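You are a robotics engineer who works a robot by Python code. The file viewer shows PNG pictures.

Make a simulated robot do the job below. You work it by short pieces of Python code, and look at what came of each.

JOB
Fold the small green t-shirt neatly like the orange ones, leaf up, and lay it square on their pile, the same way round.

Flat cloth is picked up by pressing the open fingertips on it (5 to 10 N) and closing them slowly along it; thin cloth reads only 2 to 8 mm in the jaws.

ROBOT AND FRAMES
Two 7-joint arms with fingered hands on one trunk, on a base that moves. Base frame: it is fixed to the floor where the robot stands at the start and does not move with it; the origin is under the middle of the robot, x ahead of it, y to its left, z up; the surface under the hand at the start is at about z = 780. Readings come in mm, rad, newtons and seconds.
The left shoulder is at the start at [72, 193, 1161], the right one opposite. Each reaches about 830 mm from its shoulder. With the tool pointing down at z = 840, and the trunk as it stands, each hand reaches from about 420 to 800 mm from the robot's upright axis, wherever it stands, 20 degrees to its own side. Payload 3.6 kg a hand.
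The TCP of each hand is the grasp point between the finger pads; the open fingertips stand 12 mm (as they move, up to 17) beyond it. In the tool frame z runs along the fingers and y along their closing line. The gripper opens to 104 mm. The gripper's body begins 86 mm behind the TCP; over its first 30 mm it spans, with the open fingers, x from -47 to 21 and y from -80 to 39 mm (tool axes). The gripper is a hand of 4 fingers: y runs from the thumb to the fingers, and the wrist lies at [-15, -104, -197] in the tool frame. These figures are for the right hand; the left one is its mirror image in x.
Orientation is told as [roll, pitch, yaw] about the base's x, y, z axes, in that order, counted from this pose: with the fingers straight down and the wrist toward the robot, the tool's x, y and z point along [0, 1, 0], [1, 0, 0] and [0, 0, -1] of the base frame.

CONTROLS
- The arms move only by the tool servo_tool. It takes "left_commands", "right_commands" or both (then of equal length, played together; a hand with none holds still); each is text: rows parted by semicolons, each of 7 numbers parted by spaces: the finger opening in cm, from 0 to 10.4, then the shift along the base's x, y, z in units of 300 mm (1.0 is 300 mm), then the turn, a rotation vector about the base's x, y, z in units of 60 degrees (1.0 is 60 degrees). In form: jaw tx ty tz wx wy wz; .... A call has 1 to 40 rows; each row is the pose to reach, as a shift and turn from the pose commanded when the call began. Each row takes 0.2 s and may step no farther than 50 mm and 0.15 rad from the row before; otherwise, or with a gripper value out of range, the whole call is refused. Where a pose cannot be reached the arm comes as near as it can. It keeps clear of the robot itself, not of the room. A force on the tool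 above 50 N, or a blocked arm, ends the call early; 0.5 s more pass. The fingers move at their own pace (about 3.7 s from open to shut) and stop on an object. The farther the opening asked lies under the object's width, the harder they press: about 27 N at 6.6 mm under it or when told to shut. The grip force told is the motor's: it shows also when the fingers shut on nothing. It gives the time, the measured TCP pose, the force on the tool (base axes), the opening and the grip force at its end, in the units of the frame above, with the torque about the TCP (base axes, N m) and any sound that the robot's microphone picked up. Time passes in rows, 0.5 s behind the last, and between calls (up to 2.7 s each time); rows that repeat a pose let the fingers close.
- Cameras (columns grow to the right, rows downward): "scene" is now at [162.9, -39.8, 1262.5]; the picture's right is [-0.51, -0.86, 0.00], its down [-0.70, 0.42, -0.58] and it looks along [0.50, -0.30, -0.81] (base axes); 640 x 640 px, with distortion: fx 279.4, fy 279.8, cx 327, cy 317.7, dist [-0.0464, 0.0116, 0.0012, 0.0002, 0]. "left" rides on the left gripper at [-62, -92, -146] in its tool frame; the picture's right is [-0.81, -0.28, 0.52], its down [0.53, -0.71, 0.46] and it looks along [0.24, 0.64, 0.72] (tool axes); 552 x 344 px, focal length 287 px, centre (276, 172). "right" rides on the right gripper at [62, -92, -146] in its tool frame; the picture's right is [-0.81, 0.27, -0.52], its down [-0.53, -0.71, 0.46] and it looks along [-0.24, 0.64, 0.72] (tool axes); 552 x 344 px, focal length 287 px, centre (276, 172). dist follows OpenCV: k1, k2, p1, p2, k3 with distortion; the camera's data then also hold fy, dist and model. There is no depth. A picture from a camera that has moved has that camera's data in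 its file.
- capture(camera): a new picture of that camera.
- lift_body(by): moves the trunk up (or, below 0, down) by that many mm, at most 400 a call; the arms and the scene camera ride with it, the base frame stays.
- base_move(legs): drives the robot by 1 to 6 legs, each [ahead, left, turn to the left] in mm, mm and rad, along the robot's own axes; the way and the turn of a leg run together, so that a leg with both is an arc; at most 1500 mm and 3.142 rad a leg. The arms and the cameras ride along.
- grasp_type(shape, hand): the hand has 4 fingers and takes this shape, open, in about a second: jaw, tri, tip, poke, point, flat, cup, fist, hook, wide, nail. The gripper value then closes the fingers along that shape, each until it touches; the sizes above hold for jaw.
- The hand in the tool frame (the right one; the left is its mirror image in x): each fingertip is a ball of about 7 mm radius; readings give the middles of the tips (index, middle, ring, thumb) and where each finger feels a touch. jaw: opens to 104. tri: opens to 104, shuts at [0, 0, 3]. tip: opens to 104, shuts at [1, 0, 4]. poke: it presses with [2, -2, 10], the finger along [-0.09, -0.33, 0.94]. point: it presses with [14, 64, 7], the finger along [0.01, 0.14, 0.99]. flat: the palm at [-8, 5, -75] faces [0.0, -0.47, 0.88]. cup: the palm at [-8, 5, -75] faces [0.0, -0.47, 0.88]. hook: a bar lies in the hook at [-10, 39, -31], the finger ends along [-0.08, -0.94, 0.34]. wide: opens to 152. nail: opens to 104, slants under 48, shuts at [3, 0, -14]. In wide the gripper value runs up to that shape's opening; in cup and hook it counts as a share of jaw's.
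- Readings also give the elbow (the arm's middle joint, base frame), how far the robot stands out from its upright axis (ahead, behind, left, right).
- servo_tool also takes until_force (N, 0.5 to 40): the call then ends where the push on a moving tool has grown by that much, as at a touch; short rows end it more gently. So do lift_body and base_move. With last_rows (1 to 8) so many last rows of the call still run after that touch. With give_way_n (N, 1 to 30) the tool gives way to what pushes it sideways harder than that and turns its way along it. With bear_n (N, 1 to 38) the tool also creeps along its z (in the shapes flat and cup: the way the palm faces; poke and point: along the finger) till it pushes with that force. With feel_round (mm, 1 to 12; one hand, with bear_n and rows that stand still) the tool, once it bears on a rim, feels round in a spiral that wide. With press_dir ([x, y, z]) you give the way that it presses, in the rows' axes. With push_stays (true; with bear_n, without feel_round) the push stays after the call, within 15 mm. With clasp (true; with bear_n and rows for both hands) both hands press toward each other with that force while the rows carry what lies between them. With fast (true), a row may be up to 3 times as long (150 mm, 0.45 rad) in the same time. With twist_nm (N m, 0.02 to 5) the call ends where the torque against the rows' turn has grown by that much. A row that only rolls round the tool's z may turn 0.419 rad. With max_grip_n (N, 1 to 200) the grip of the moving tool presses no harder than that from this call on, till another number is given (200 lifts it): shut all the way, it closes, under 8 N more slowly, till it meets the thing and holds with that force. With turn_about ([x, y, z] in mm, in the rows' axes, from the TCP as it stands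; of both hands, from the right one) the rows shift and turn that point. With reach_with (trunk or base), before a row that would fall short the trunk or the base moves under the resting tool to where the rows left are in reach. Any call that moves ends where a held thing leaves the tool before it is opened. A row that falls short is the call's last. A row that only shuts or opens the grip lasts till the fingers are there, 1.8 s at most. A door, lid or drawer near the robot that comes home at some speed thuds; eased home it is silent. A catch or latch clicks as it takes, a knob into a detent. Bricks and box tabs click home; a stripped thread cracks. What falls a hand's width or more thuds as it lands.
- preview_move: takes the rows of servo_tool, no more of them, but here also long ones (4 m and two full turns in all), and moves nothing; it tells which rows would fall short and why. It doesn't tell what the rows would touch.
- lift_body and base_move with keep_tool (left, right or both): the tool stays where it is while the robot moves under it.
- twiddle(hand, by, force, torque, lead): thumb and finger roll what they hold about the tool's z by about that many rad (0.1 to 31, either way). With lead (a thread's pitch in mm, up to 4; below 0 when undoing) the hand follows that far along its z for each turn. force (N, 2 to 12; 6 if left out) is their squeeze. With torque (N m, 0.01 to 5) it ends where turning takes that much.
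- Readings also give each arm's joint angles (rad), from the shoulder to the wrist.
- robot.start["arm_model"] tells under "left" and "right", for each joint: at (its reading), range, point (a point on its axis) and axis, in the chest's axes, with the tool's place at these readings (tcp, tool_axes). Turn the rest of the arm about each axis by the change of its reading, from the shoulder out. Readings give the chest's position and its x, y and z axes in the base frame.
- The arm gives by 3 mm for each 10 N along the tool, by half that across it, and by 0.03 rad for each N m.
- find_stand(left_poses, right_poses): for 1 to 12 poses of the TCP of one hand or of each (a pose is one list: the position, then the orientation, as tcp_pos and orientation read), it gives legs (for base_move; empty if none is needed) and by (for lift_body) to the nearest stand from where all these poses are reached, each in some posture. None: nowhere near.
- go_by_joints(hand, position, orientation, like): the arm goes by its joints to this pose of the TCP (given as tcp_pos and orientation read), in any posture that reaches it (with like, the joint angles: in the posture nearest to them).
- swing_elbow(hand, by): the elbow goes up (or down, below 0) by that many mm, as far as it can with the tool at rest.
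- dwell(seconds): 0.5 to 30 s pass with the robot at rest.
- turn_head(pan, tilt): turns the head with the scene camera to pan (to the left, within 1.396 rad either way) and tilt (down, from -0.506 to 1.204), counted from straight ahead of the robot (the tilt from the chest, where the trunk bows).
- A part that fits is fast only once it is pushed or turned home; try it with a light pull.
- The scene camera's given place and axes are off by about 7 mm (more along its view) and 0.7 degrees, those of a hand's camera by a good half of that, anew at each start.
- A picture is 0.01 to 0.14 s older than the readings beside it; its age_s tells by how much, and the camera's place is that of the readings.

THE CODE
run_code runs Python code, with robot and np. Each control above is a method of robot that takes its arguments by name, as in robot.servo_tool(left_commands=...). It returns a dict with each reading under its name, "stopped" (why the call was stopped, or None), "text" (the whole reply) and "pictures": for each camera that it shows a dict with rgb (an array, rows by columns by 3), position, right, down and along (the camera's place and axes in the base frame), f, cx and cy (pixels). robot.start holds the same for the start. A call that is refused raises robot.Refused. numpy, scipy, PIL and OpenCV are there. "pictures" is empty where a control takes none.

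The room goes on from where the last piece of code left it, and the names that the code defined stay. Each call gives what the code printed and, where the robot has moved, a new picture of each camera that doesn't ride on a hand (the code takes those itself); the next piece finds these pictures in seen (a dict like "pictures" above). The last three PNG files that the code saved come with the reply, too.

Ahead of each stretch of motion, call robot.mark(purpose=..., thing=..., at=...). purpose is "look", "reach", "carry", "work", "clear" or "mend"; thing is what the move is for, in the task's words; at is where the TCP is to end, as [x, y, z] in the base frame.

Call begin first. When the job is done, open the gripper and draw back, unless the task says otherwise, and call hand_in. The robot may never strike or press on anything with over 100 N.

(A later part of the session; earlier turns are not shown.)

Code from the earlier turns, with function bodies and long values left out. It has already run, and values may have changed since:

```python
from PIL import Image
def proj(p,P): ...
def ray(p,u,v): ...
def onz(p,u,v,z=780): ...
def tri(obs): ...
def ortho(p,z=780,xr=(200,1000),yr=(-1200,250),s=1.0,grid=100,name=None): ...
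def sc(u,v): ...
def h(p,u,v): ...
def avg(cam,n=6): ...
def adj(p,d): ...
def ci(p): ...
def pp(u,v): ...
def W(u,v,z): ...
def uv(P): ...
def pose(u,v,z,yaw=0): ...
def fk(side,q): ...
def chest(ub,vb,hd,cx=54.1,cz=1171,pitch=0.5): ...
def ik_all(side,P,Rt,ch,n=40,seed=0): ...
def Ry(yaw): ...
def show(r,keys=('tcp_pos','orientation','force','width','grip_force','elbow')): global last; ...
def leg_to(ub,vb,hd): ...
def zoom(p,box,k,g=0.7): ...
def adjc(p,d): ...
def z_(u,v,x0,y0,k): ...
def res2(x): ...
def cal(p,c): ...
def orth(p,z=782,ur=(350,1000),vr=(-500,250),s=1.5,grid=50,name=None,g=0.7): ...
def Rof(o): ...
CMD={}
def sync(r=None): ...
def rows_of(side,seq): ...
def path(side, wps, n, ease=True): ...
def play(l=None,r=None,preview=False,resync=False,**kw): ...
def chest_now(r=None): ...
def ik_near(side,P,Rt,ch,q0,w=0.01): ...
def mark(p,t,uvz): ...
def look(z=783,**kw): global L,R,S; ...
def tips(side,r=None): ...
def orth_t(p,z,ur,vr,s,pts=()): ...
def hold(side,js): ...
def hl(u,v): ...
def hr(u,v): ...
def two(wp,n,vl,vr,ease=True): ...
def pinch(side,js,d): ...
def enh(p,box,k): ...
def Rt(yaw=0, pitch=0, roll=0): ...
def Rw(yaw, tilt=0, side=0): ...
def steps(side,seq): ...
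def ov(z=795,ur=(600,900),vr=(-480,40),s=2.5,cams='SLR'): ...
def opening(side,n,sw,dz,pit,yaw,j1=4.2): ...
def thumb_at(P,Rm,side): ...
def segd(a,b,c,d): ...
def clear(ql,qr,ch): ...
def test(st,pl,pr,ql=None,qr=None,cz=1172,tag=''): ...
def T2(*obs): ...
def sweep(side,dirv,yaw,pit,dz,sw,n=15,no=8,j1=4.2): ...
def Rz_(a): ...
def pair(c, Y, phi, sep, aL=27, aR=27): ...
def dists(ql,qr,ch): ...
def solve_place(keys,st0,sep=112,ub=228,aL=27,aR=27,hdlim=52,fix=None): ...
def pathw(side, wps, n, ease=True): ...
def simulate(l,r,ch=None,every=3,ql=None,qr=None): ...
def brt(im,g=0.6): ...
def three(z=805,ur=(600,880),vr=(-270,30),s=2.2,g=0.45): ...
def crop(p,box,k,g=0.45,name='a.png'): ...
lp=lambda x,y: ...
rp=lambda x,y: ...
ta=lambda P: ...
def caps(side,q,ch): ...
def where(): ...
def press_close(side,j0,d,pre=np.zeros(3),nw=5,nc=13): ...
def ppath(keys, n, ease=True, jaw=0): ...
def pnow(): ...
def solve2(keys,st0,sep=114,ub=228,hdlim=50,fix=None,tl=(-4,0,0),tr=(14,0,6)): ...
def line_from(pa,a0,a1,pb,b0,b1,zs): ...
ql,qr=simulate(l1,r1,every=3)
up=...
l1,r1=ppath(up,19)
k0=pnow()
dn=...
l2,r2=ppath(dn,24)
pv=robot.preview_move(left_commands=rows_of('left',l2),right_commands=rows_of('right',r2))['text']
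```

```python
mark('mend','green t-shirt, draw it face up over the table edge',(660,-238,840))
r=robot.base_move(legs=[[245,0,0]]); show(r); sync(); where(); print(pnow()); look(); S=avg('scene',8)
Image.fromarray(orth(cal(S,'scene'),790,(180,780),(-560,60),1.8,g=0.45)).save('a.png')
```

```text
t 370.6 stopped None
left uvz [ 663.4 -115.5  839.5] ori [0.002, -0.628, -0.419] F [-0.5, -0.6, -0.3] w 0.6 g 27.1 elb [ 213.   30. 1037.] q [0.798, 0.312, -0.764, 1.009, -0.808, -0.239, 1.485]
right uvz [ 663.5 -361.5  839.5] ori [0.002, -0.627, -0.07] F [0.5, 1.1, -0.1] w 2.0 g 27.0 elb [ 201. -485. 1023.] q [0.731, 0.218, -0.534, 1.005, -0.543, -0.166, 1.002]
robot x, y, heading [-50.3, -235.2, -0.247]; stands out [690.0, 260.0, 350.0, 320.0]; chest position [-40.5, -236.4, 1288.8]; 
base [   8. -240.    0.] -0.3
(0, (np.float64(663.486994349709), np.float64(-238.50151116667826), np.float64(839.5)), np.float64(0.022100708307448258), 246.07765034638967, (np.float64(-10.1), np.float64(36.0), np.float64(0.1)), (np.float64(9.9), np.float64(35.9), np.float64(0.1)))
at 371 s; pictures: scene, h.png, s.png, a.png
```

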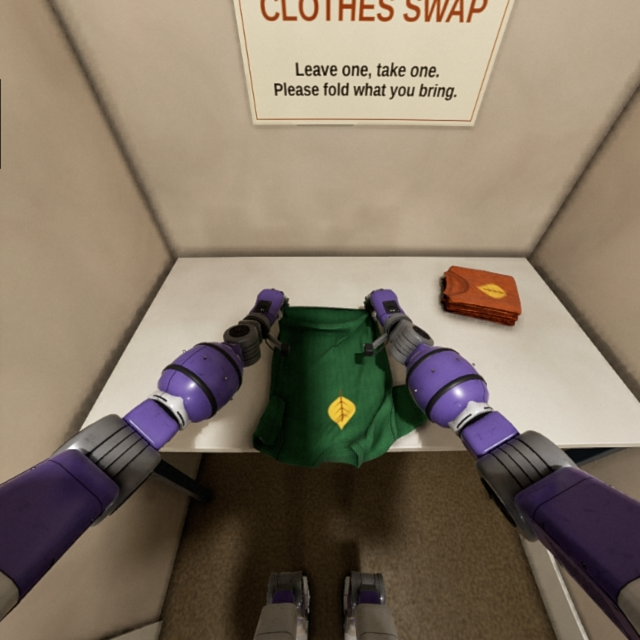

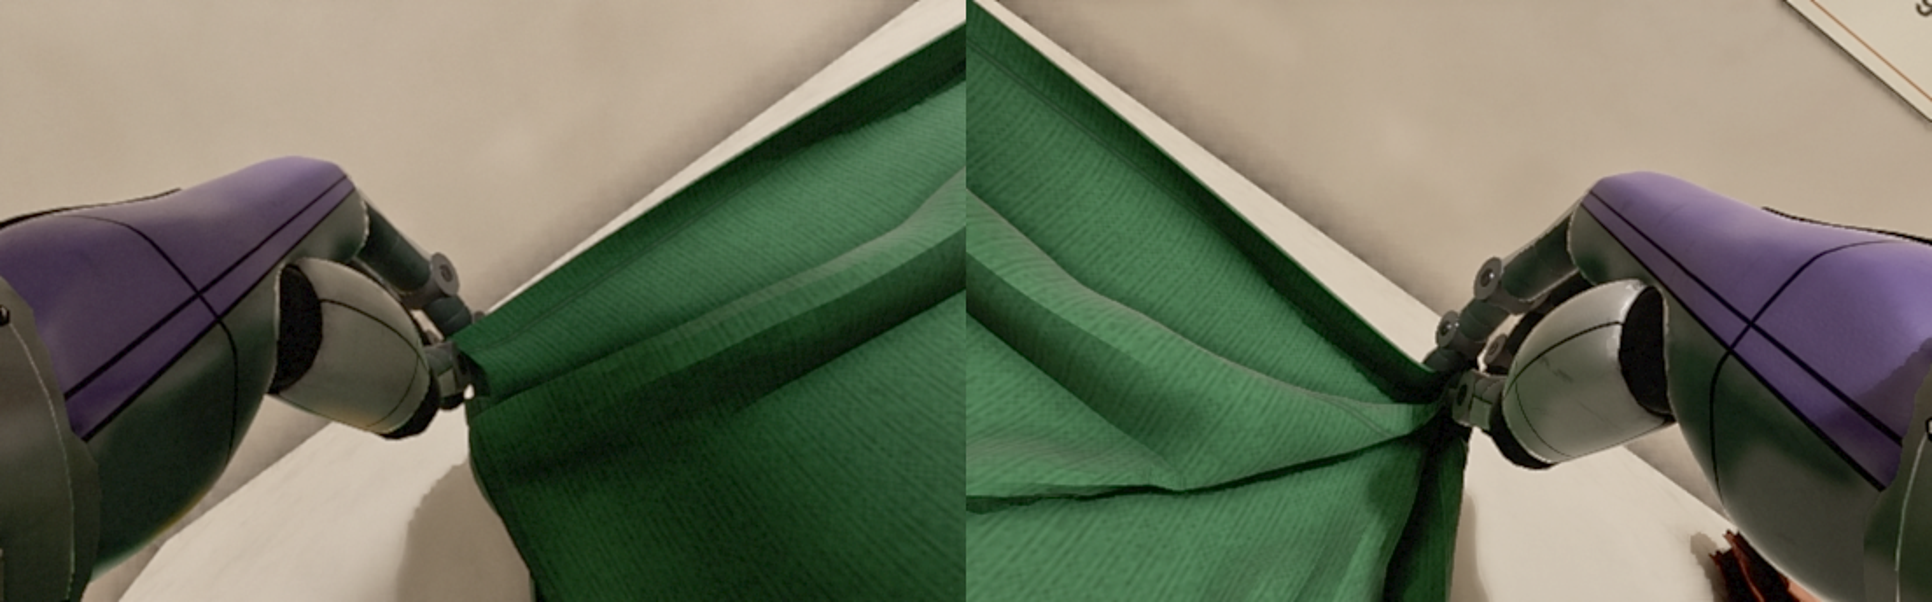

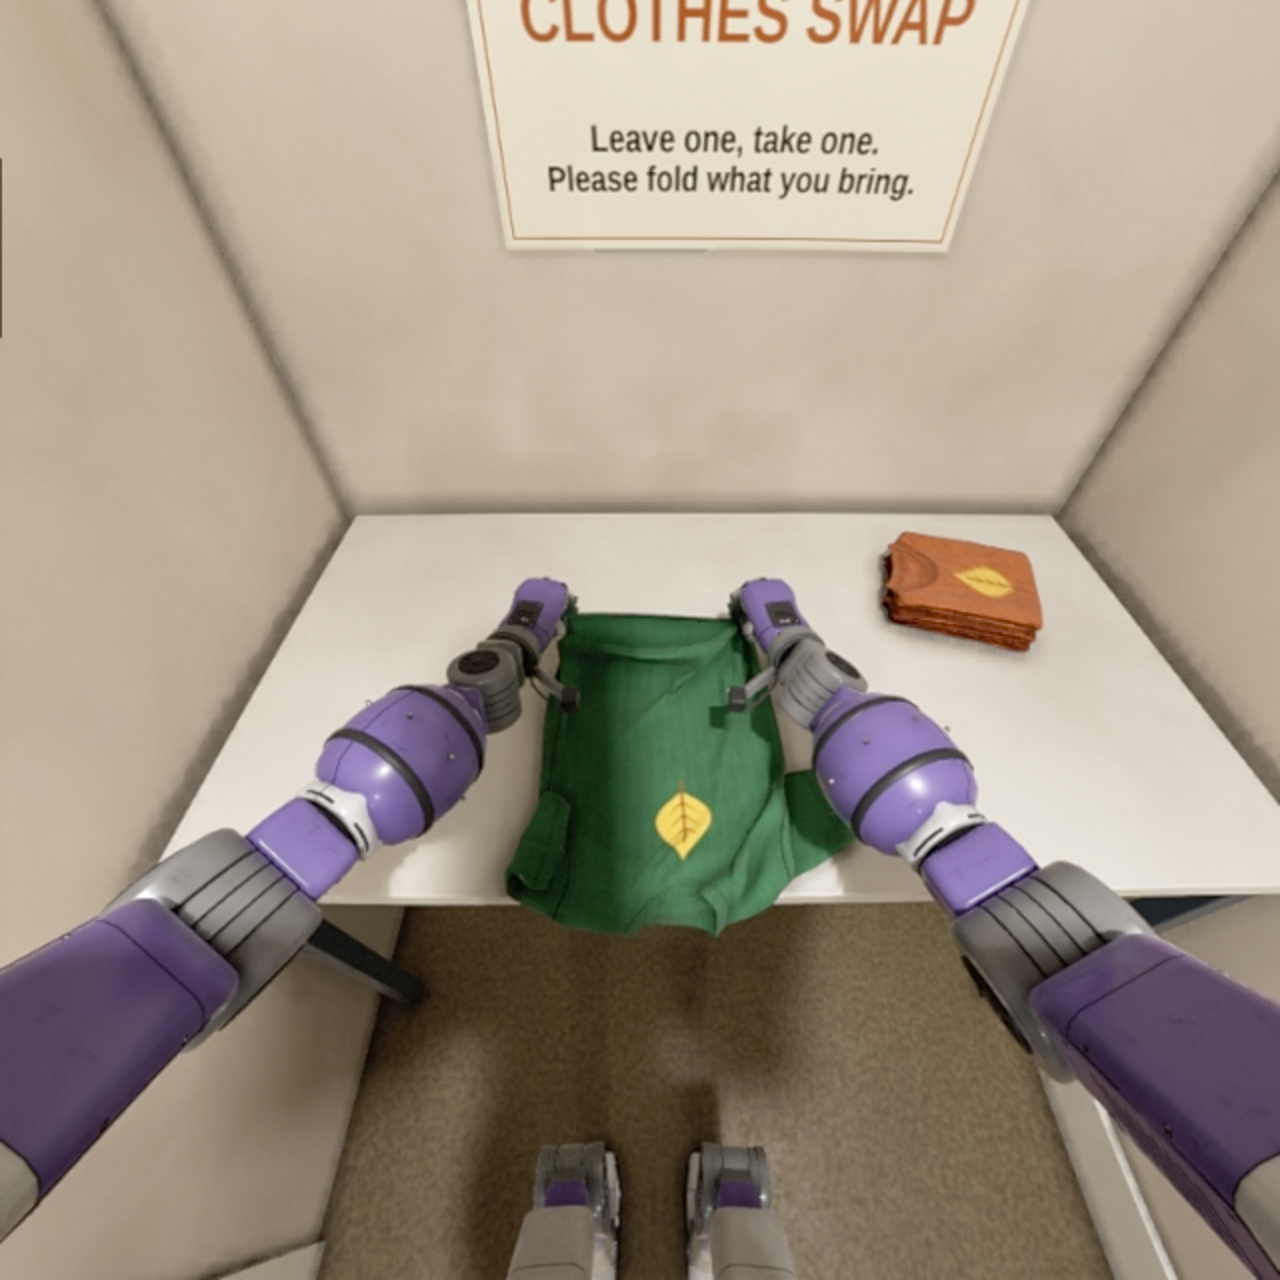

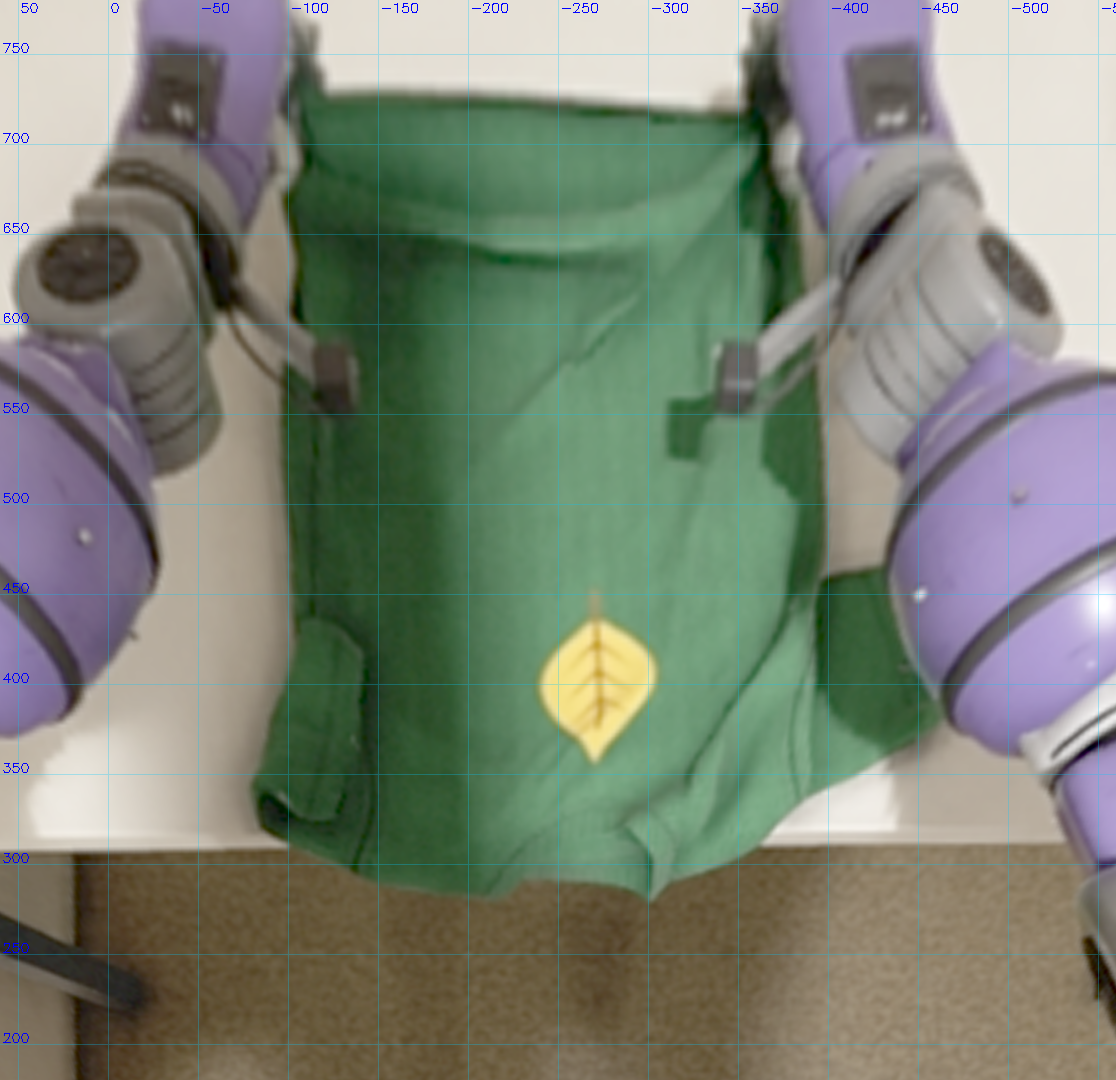

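```python
mark('clear','green t-shirt, let go of the hem',(470,-238,930))
k0=pnow()
l,r=ppath([k0,(1,(674,-238,807),0,250,(-10,27,0),(10,27,0))],4)
c0=dict(CMD); CMD['left']=l[-1][:2]; CMD['right']=r[-1][:2]
l+=pathw('left',[(0,(0,0,0),(-10,27,0),0.6),(0.38,(684,-105,812),(-10,24,0),3.6),(0.58,(672,-85,868),(-14,22,0),4.2),(1,(480,-70,925),(-28,15,0),4.2)],19,ease=False)
r+=pathw('right',[(0,(0,0,0),(10,27,0),0.6),(0.38,(684,-373,812),(10,24,0),3.6),(0.58,(672,-395,868),(14,22,0),4.2),(1,(480,-430,925),(28,15,0),4.2)],19,ease=False)
CMD.update(c0); print(steps('left',l),steps('right',r)); simulate(l,r,every=4)
pv=robot.preview_move(left_commands=rows_of('left',l),right_commands=rows_of('right',r))['text']; print(pv)
if pv.startswith('every'):
    play(l,r); look(); S=avg('scene',8)
    Image.fromarray(orth(cal(S,'scene'),790,(180,780),(-560,60),1.8,g=0.45)).save('a.png')
```

```text
(np.float64(37.08379348798888), 0.04737173636113483) (np.float64(37.25507516469981), 0.04684544003478079)
0 0.0 [ 0.8  0.3 -0.8  1.  -0.7 -0.2  1.5] 0.0 [ 0.8  0.2 -0.6  1.  -0.5 -0.2  1. ] arm-arm 146 cam/cam vl 85 vr -542 umax 718 zmin 872
4 0.0 [ 1.   0.3 -1.   0.7 -0.4 -0.2  1.4] 0.0 [ 0.9  0.2 -0.8  0.7 -0.3 -0.2  1. ] arm-arm 146 cam/cam vl 70 vr -535 umax 732 zmin 864
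8 0.0 [ 1.1  0.3 -1.1  0.7 -0.3 -0.2  1.4] 0.0 [ 1.   0.2 -0.9  0.7 -0.1 -0.2  1. ] arm-arm 154 cam/cam vl 69 vr -538 umax 738 zmin 870
12 0.0 [ 1.2  0.4 -1.4  0.9 -0.  -0.3  1.3] 0.0 [ 1.1  0.4 -1.1  0.9  0.1 -0.3  0.9] arm-arm 186 cam/cam vl 106 vr -577 umax 736 zmin 899
16 0.0 [ 1.3  0.7 -1.6  1.2  0.2 -0.4  1.2] 0.0 [ 1.2  0.6 -1.3  1.2  0.4 -0.4  0.8] arm-arm 256 cam/cam vl 174 vr -652 umax 707 zmin 958
20 0.0 [ 1.4  0.9 -1.7  1.7  0.3 -0.5  1.2] 0.0 [ 1.2  1.  -1.4  1.7  0.5 -0.5  0.8] arm-arm 289 upper/upper vl 244 vr -727 umax 608 zmin 995
22 0.0 [ 1.4  1.1 -1.7  2.   0.3 -0.5  1.1] 0.0 [ 1.1  1.1 -1.4  2.   0.5 -0.5  0.8] arm-arm 289 upper/upper vl 274 vr -759 umax 537 zmin 1007
every row is in reach
left fingertips at the last pose, as now bent (base frame): [[445.0, -191.0, 924.0], [460.0, -178.0, 925.0], [468.0, -164.0, 925.0], [457.0, -189.0, 933.0]]
right fingertips at the last pose, as now bent (base frame): [[371.0, -519.0, 924.0], [376.0, -540.0, 924.0], [373.0, -558.0, 927.0], [366.0, -532.0, 927.0]]
t 375.9 stopped None
left uvz [479.2 -69.7 925.3] ori [0.002, -0.264, -0.726] F [-1.3, -0.9, -0.3] w 40.9 g 0.1 elb [ 185.  219. 1207.] q [1.351, 1.101, -1.684, 1.99, 0.258, -0.517, 1.138]
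right uvz [ 479.1 -429.8  925.6] ori [-0.005, -0.265, 0.243] F [0.4, 0.7, -0.4] w 41.5 g 0.1 elb [ 156. -704. 1185.] q [1.08, 1.141, -1.354, 1.972, 0.436, -0.497, 0.848]
robot x, y, heading [-50.0, -235.3, -0.247]; stands out [530.0, 260.0, 530.0, 530.0]; chest position [-41.7, -236.0, 1289.3];
at 376 s; pictures: scene, h.png, s.png, a.png
```

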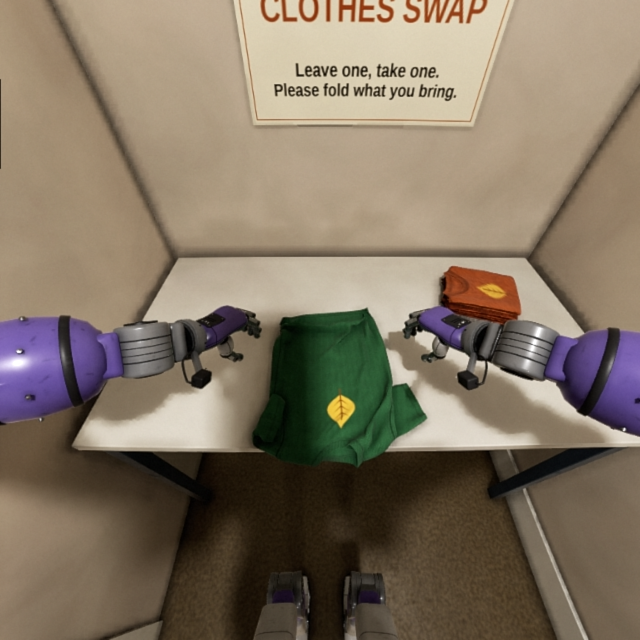

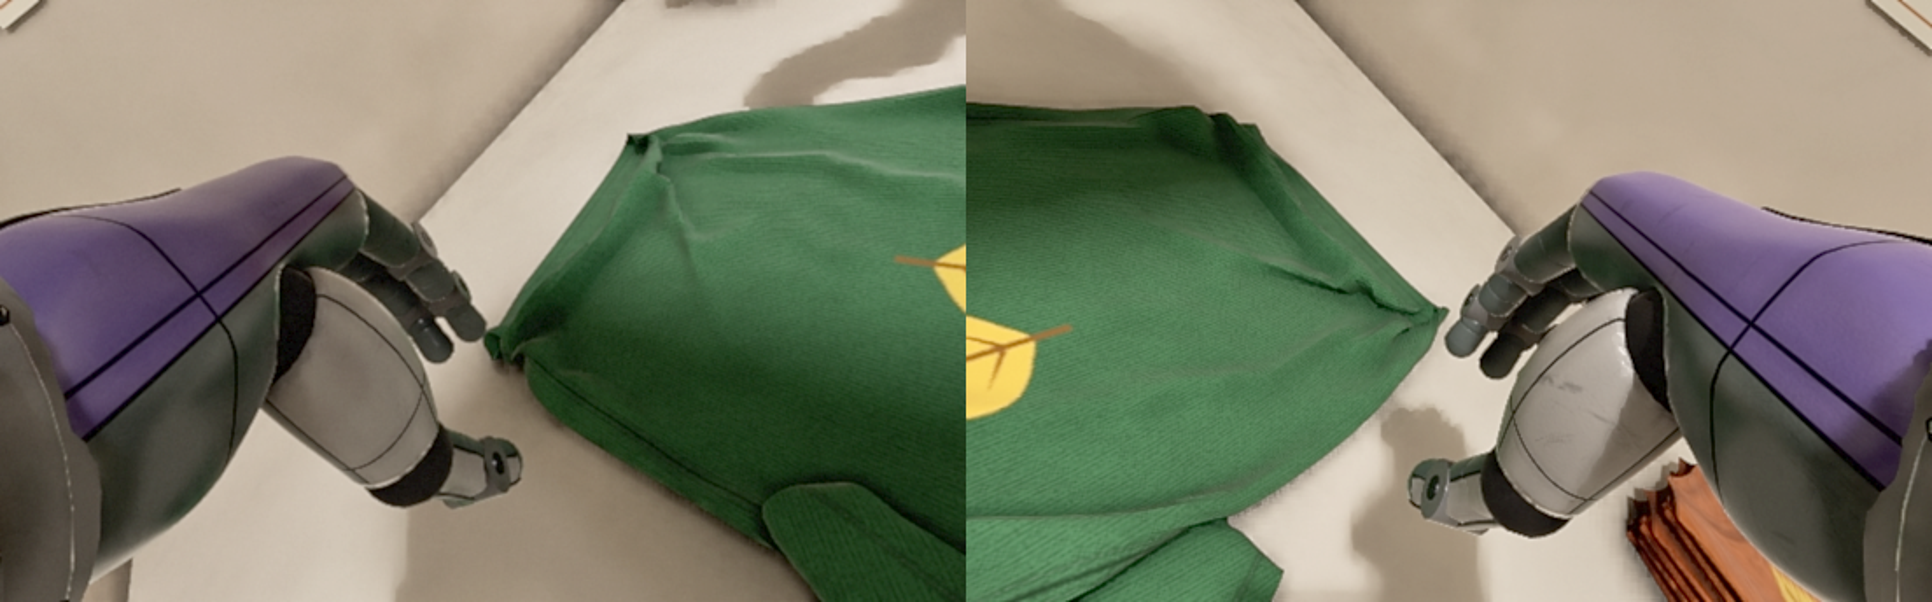

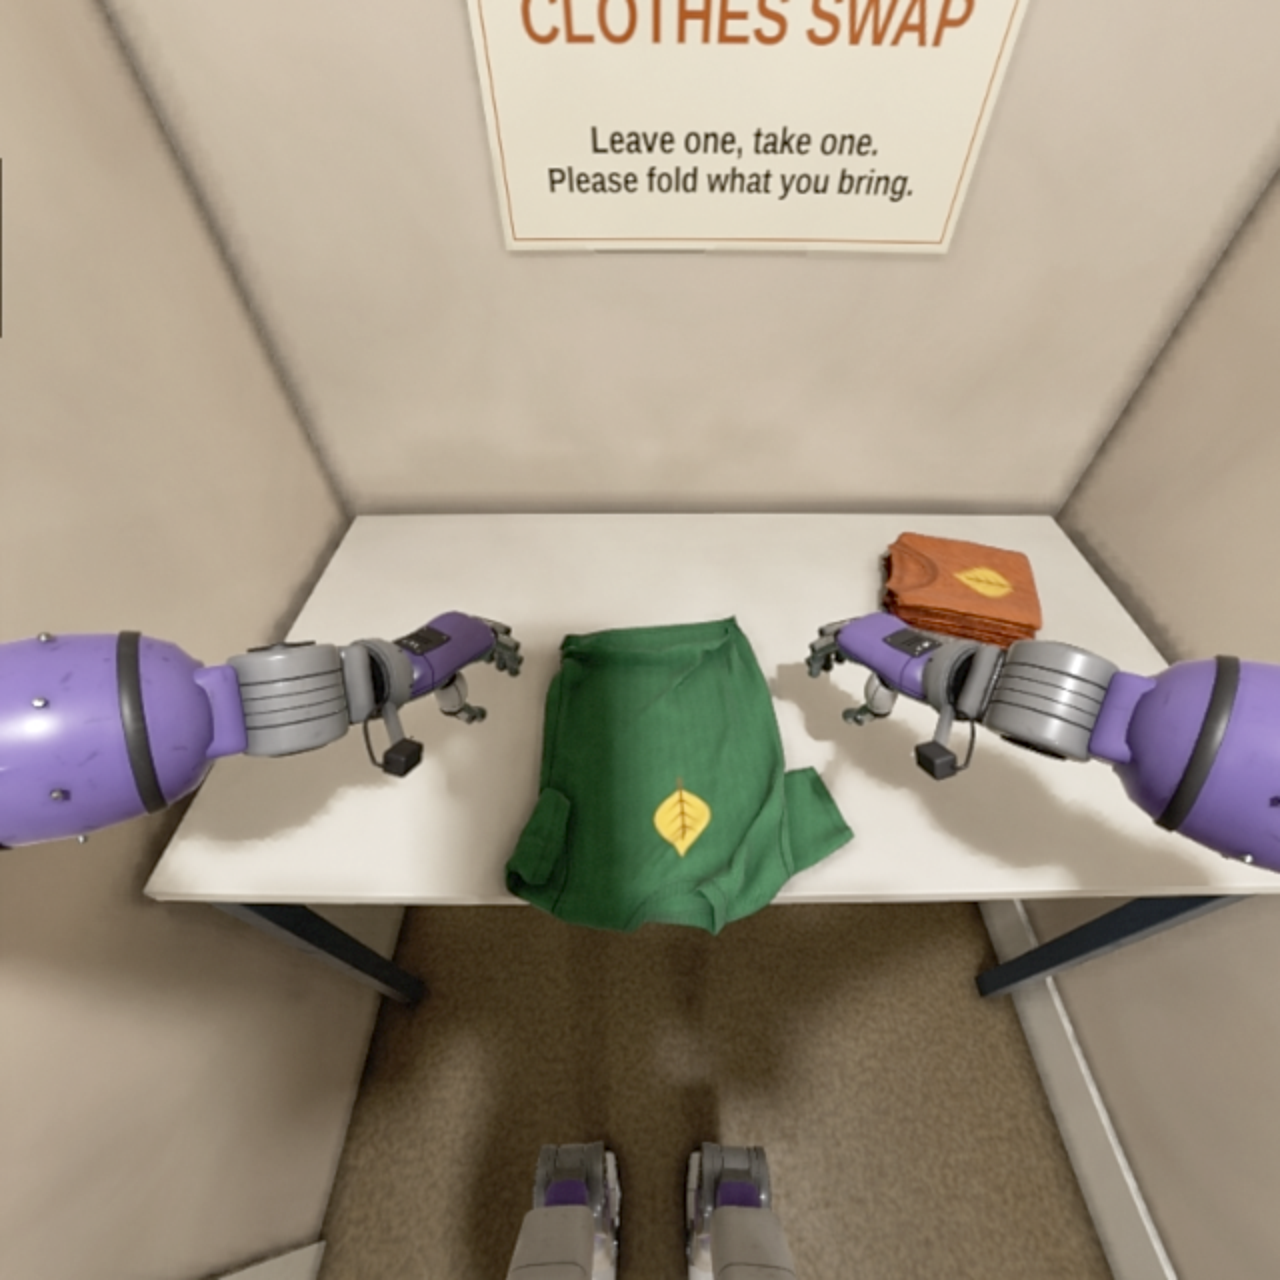

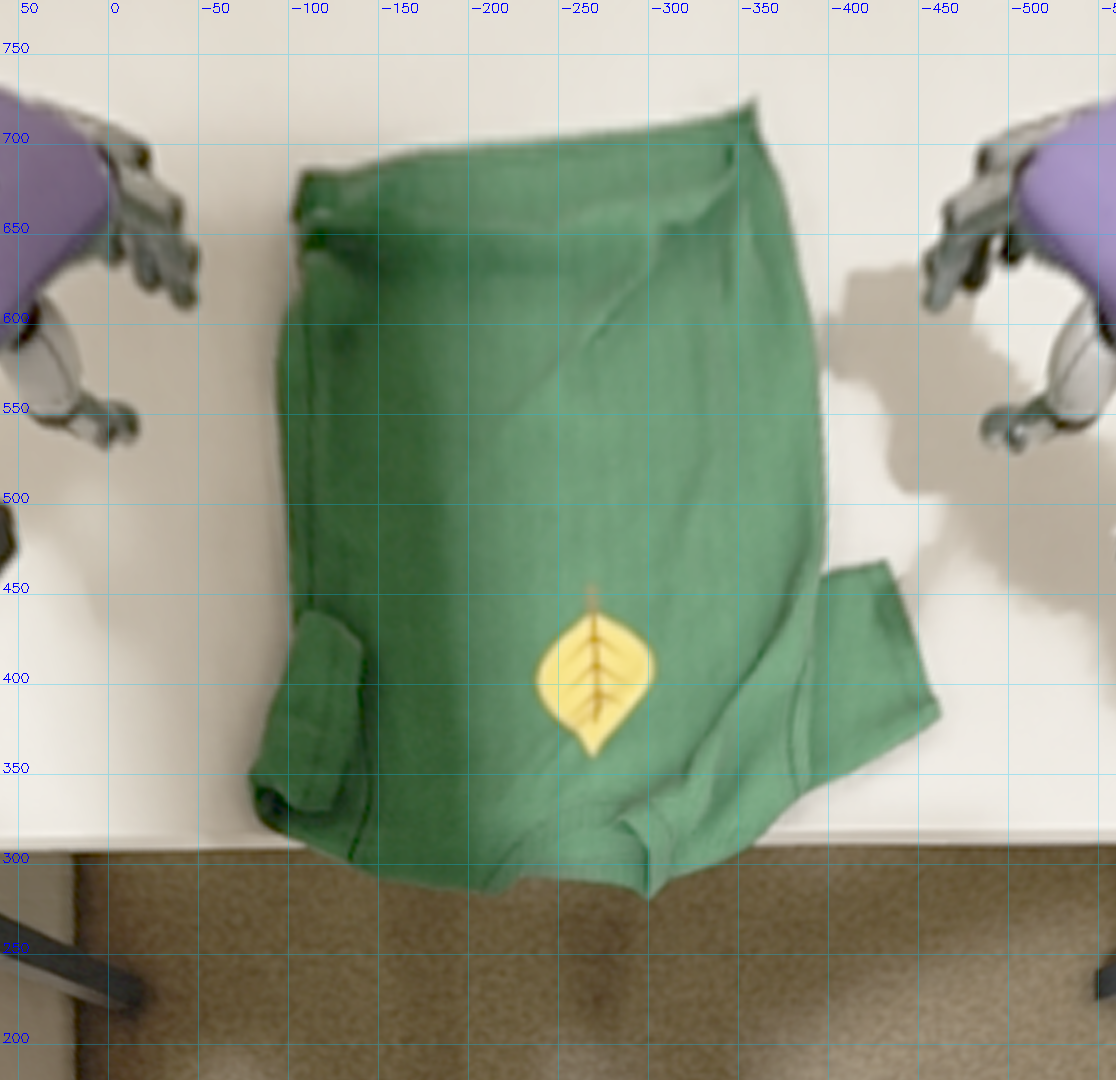

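```python
mark('mend','green t-shirt, shoulders',(255,-255,800))
r=robot.base_move(legs=[leg_to(-205,-255,0)]); show(r); sync(); where(); k0=pnow(); print(k0)
keys=[k0,(0.55,(235,-255,865),0,275,(-14,42,0),(14,42,0)),(1,(250,-255,790),0,215,(-8,56,0),(8,56,0))]
l,r=ppath(keys,12,jaw=5.5); print(steps('left',l),steps('right',r)); simulate(l,r,every=3)
pv=robot.preview_move(left_commands=rows_of('left',l),right_commands=rows_of('right',r))['text']; print(pv)
if pv.startswith('every'):
    play(l,r); look(); S=avg('scene',8); print(tips('left').round(),tips('right').round())
```

```text
t 378.1 stopped None
left uvz [264.1 -82.1 925.3] ori [0.0, -0.26, -0.719] F [-0.6, -0.3, -0.1] w 40.9 g 0.0 elb [ -33.  204. 1207.] q [1.356, 1.1, -1.688, 1.988, 0.267, -0.517, 1.133]
right uvz [ 266.8 -441.7  925.4] ori [-0.004, -0.262, 0.249] F [0.6, 0.6, -0.1] w 41.5 g 0.0 elb [ -55. -718. 1185.] q [1.086, 1.14, -1.358, 1.97, 0.445, -0.499, 0.845]
robot x, y, heading [-259.3, -193.9, -0.235]; stands out [530.0, 260.0, 520.0, 530.0]; chest position [-253.0, -199.6, 1289.3]; 
base [-205. -250.    0.] 0.4
(0, (np.float64(265.45129622136005), np.float64(-261.86800460231825), np.float64(925.3499999999999)), np.float64(0.418675893908528), 359.6005144601437, (np.float64(-27.7), np.float64(14.9), np.float64(-0.0)), (np.float64(27.7), np.float64(15.0), np.float64(-0.2)))
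(np.float64(17.051617798885168), 0.09302393089098983) (np.float64(17.051617798885154), 0.09392961688203343)
0 0.0 [ 1.3  1.1 -1.6  2.   0.1 -0.5  1.2] 0.0 [ 1.   1.1 -1.3  2.   0.3 -0.5  1. ] arm-arm 289 upper/upper vl 260 vr -772 umax 318 zmin 998
3 0.0 [ 0.8  1.1 -1.4  2.  -0.6 -0.7  1.7] 0.0 [ 0.5  1.  -0.9  2.  -0.5 -0.6  1.4] arm-arm 261 fing/fing vl 250 vr -751 umax 297 zmin 944
6 0.0 [ 0.6  0.9 -1.4  1.8 -1.1 -0.9  2. ] 0.0 [ 0.2  0.7 -0.8  1.8 -1.3 -0.6  1.9] arm-arm 191 cam/cam vl 211 vr -693 umax 285 zmin 870
9 0.0 [ 0.6  0.6 -1.4  1.5 -1.4 -1.1  2.3] 0.0 [ 0.3  0.5 -1.   1.5 -1.7 -0.8  2.3] arm-arm 128 cam/cam vl 155 vr -644 umax 290 zmin 792
11 0.0 [ 0.6  0.5 -1.4  1.3 -1.5 -1.1  2.4] 0.0 [ 0.4  0.5 -1.   1.3 -1.8 -0.9  2.4] arm-arm 106 cam/cam vl 125 vr -618 umax 296 zmin 759
every row is in reach
left fingertips at the last pose, as now bent (base frame): [[222.0, -216.0, 811.0], [229.0, -200.0, 811.0], [231.0, -184.0, 814.0], [195.0, -198.0, 765.0]]
right fingertips at the last pose, as now bent (base frame): [[175.0, -408.0, 811.0], [173.0, -425.0, 811.0], [169.0, -441.0, 813.0], [142.0, -410.0, 765.0]]
t 380.8 stopped None
left uvz [ 249.2 -148.   789.9] ori [0.002, -0.979, -0.386] F [-0.7, 0.1, 0.0] w 53.4 g 0.1 elb [ -91.   68. 1014.] q [0.545, 0.517, -1.358, 1.267, -1.573, -1.087, 2.4]
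right uvz [ 249.7 -362.2  790.3] ori [0.002, -0.979, -0.098] F [0.3, 1.0, -0.2] w 53.6 g 0.0 elb [-140. -557.  993.] q [0.309, 0.433, -0.923, 1.274, -1.911, -0.853, 2.456]
robot x, y, heading [-259.5, -193.8, -0.235]; stands out [490.0, 260.0, 400.0, 380.0]; chest position [-253.7, -199.5, 1289.3]; 
[[ 271. -158.  817.]
 [ 274. -140.  816.]
 [ 272. -123.  818.]
 [ 233. -145.  759.]] [[ 271. -353.  817.]
 [ 274. -369.  817.]
 [ 274. -387.  819.]
 [ 232. -365.  760.]]
at 381 s; pictures: scene, h.png, s.png
```

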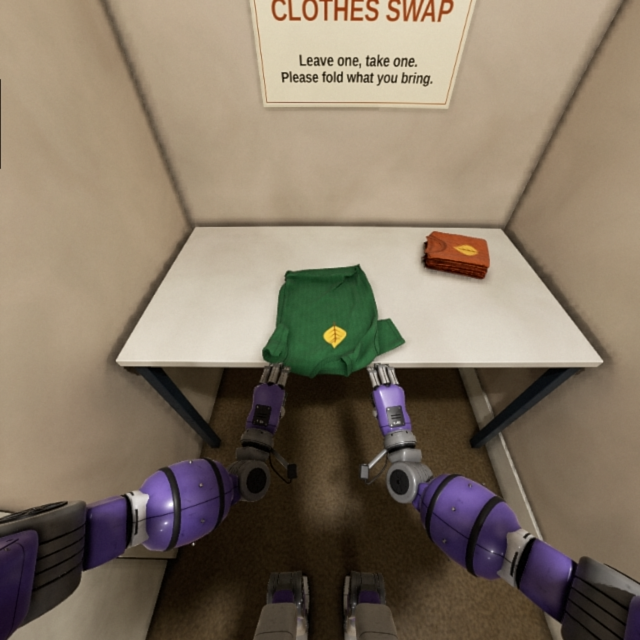

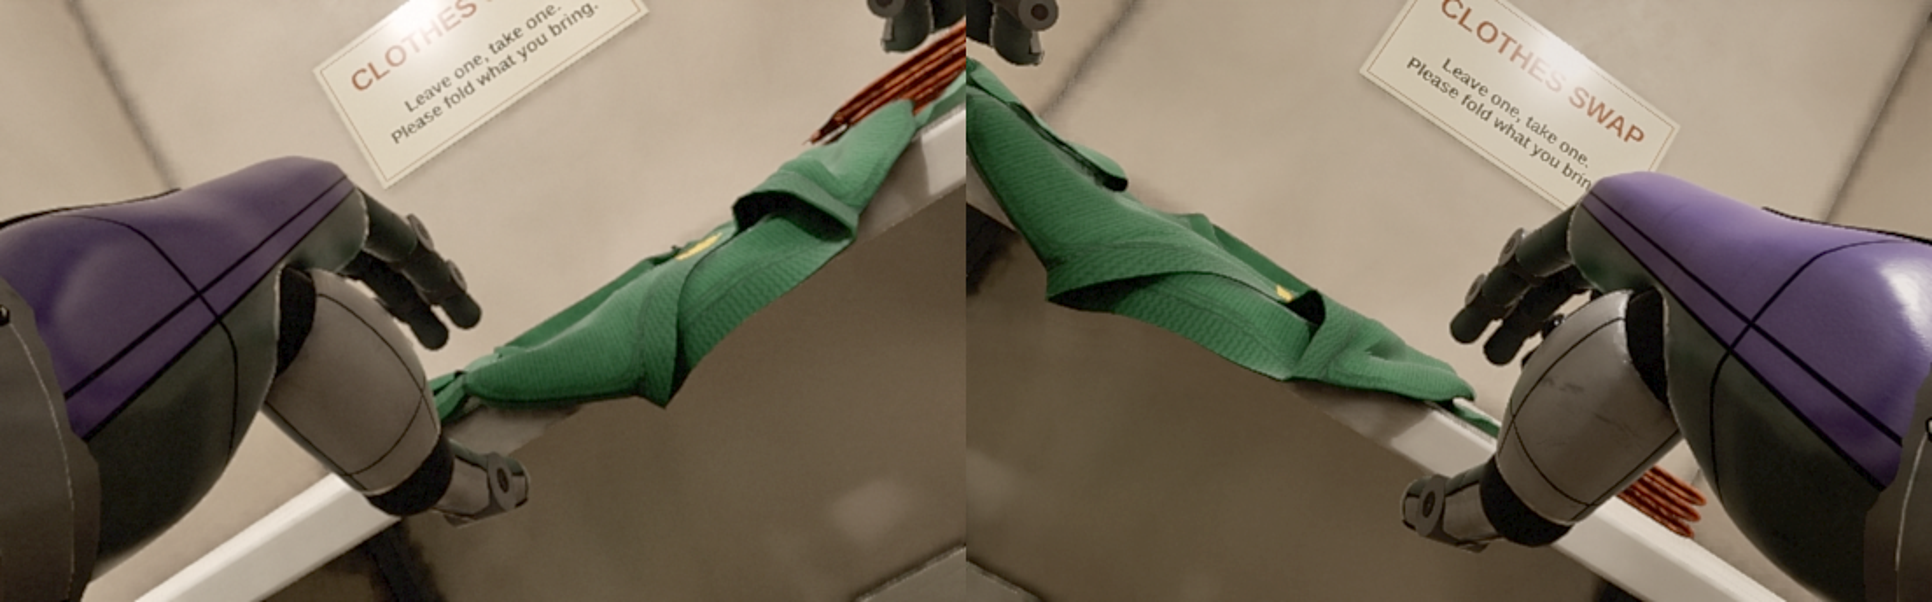

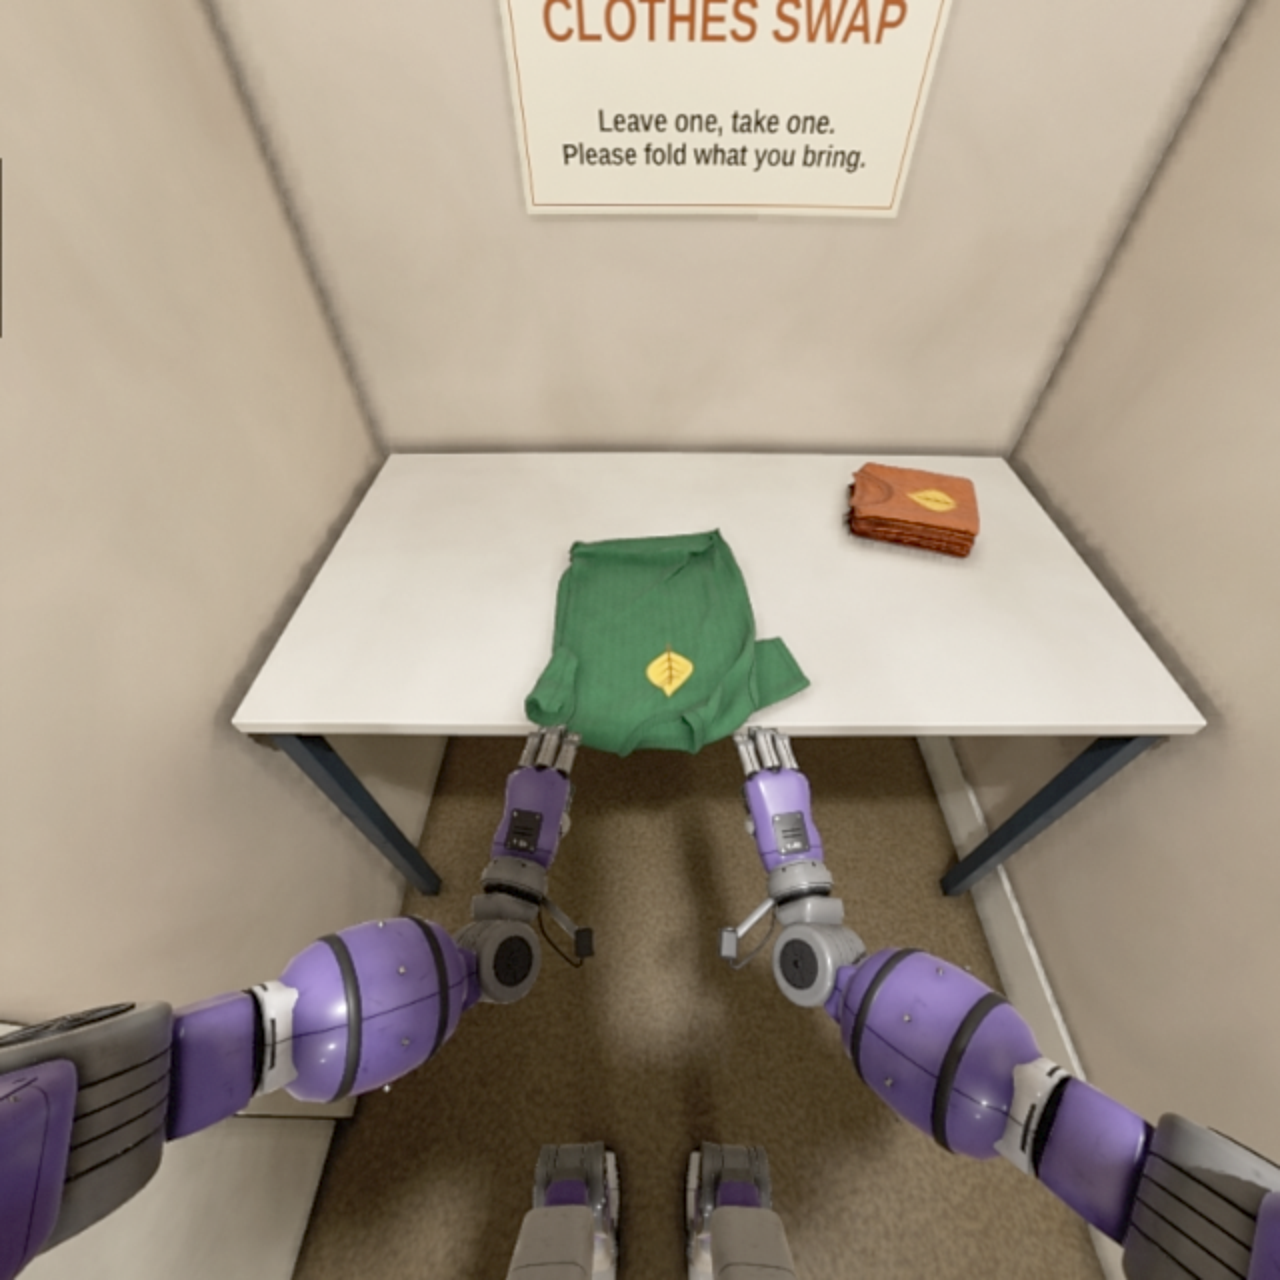

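```python
L=avg('left',6);R=avg('right',6); Sc,Lc,Rc_=cal(S,'scene'),cal(L,'left'),cal(R,'right')
q=lambda x,y:(x/1.75,y/1.75); qr_=lambda x,y:((x-966)/1.75,y/1.75)
print('left neck',T2((Lc,*q(667,407)),(Rc_,*qr_(1047,298))))
print('right neck',T2((Lc,*q(853,240)),(Rc_,*qr_(1285,378))))
print('left armhole',T2((Lc,*q(470,390)),(Rc_,*qr_(968,85))))
print('right shoulder',T2((Lc,*q(915,112)),(Rc_,*qr_(1474,395))))
print('edge scene',[uv(onz(Sc,x/2,y/2,781)).round() for x,y in[(400,723),(900,724)]])
Image.fromarray(orth(Sc,790,(220,500),(-500,-20),2.4,g=0.45)).save('a.png')
crop(L,(220,30,552,280),4,name='b.png'); crop(R,(0,20,330,280),4,name='c.png')
```

```text
left neck (array([ 292.6, -207.7,  742.1]), array([0.4, 0.4]))
right neck (array([ 287.4, -303.2,  763. ]), array([0.5, 0.5]))
left armhole (array([ 287.8, -140.1,  794. ]), array([3.6, 3.6]))
right shoulder (array([ 337.8, -387.6,  795.5]), array([2.7, 2.7]))
edge scene [array([318.,  85., 781.]), array([ 322., -574.,  781.])]
at 381 s; pictures: a.png, b.png, c.png
```

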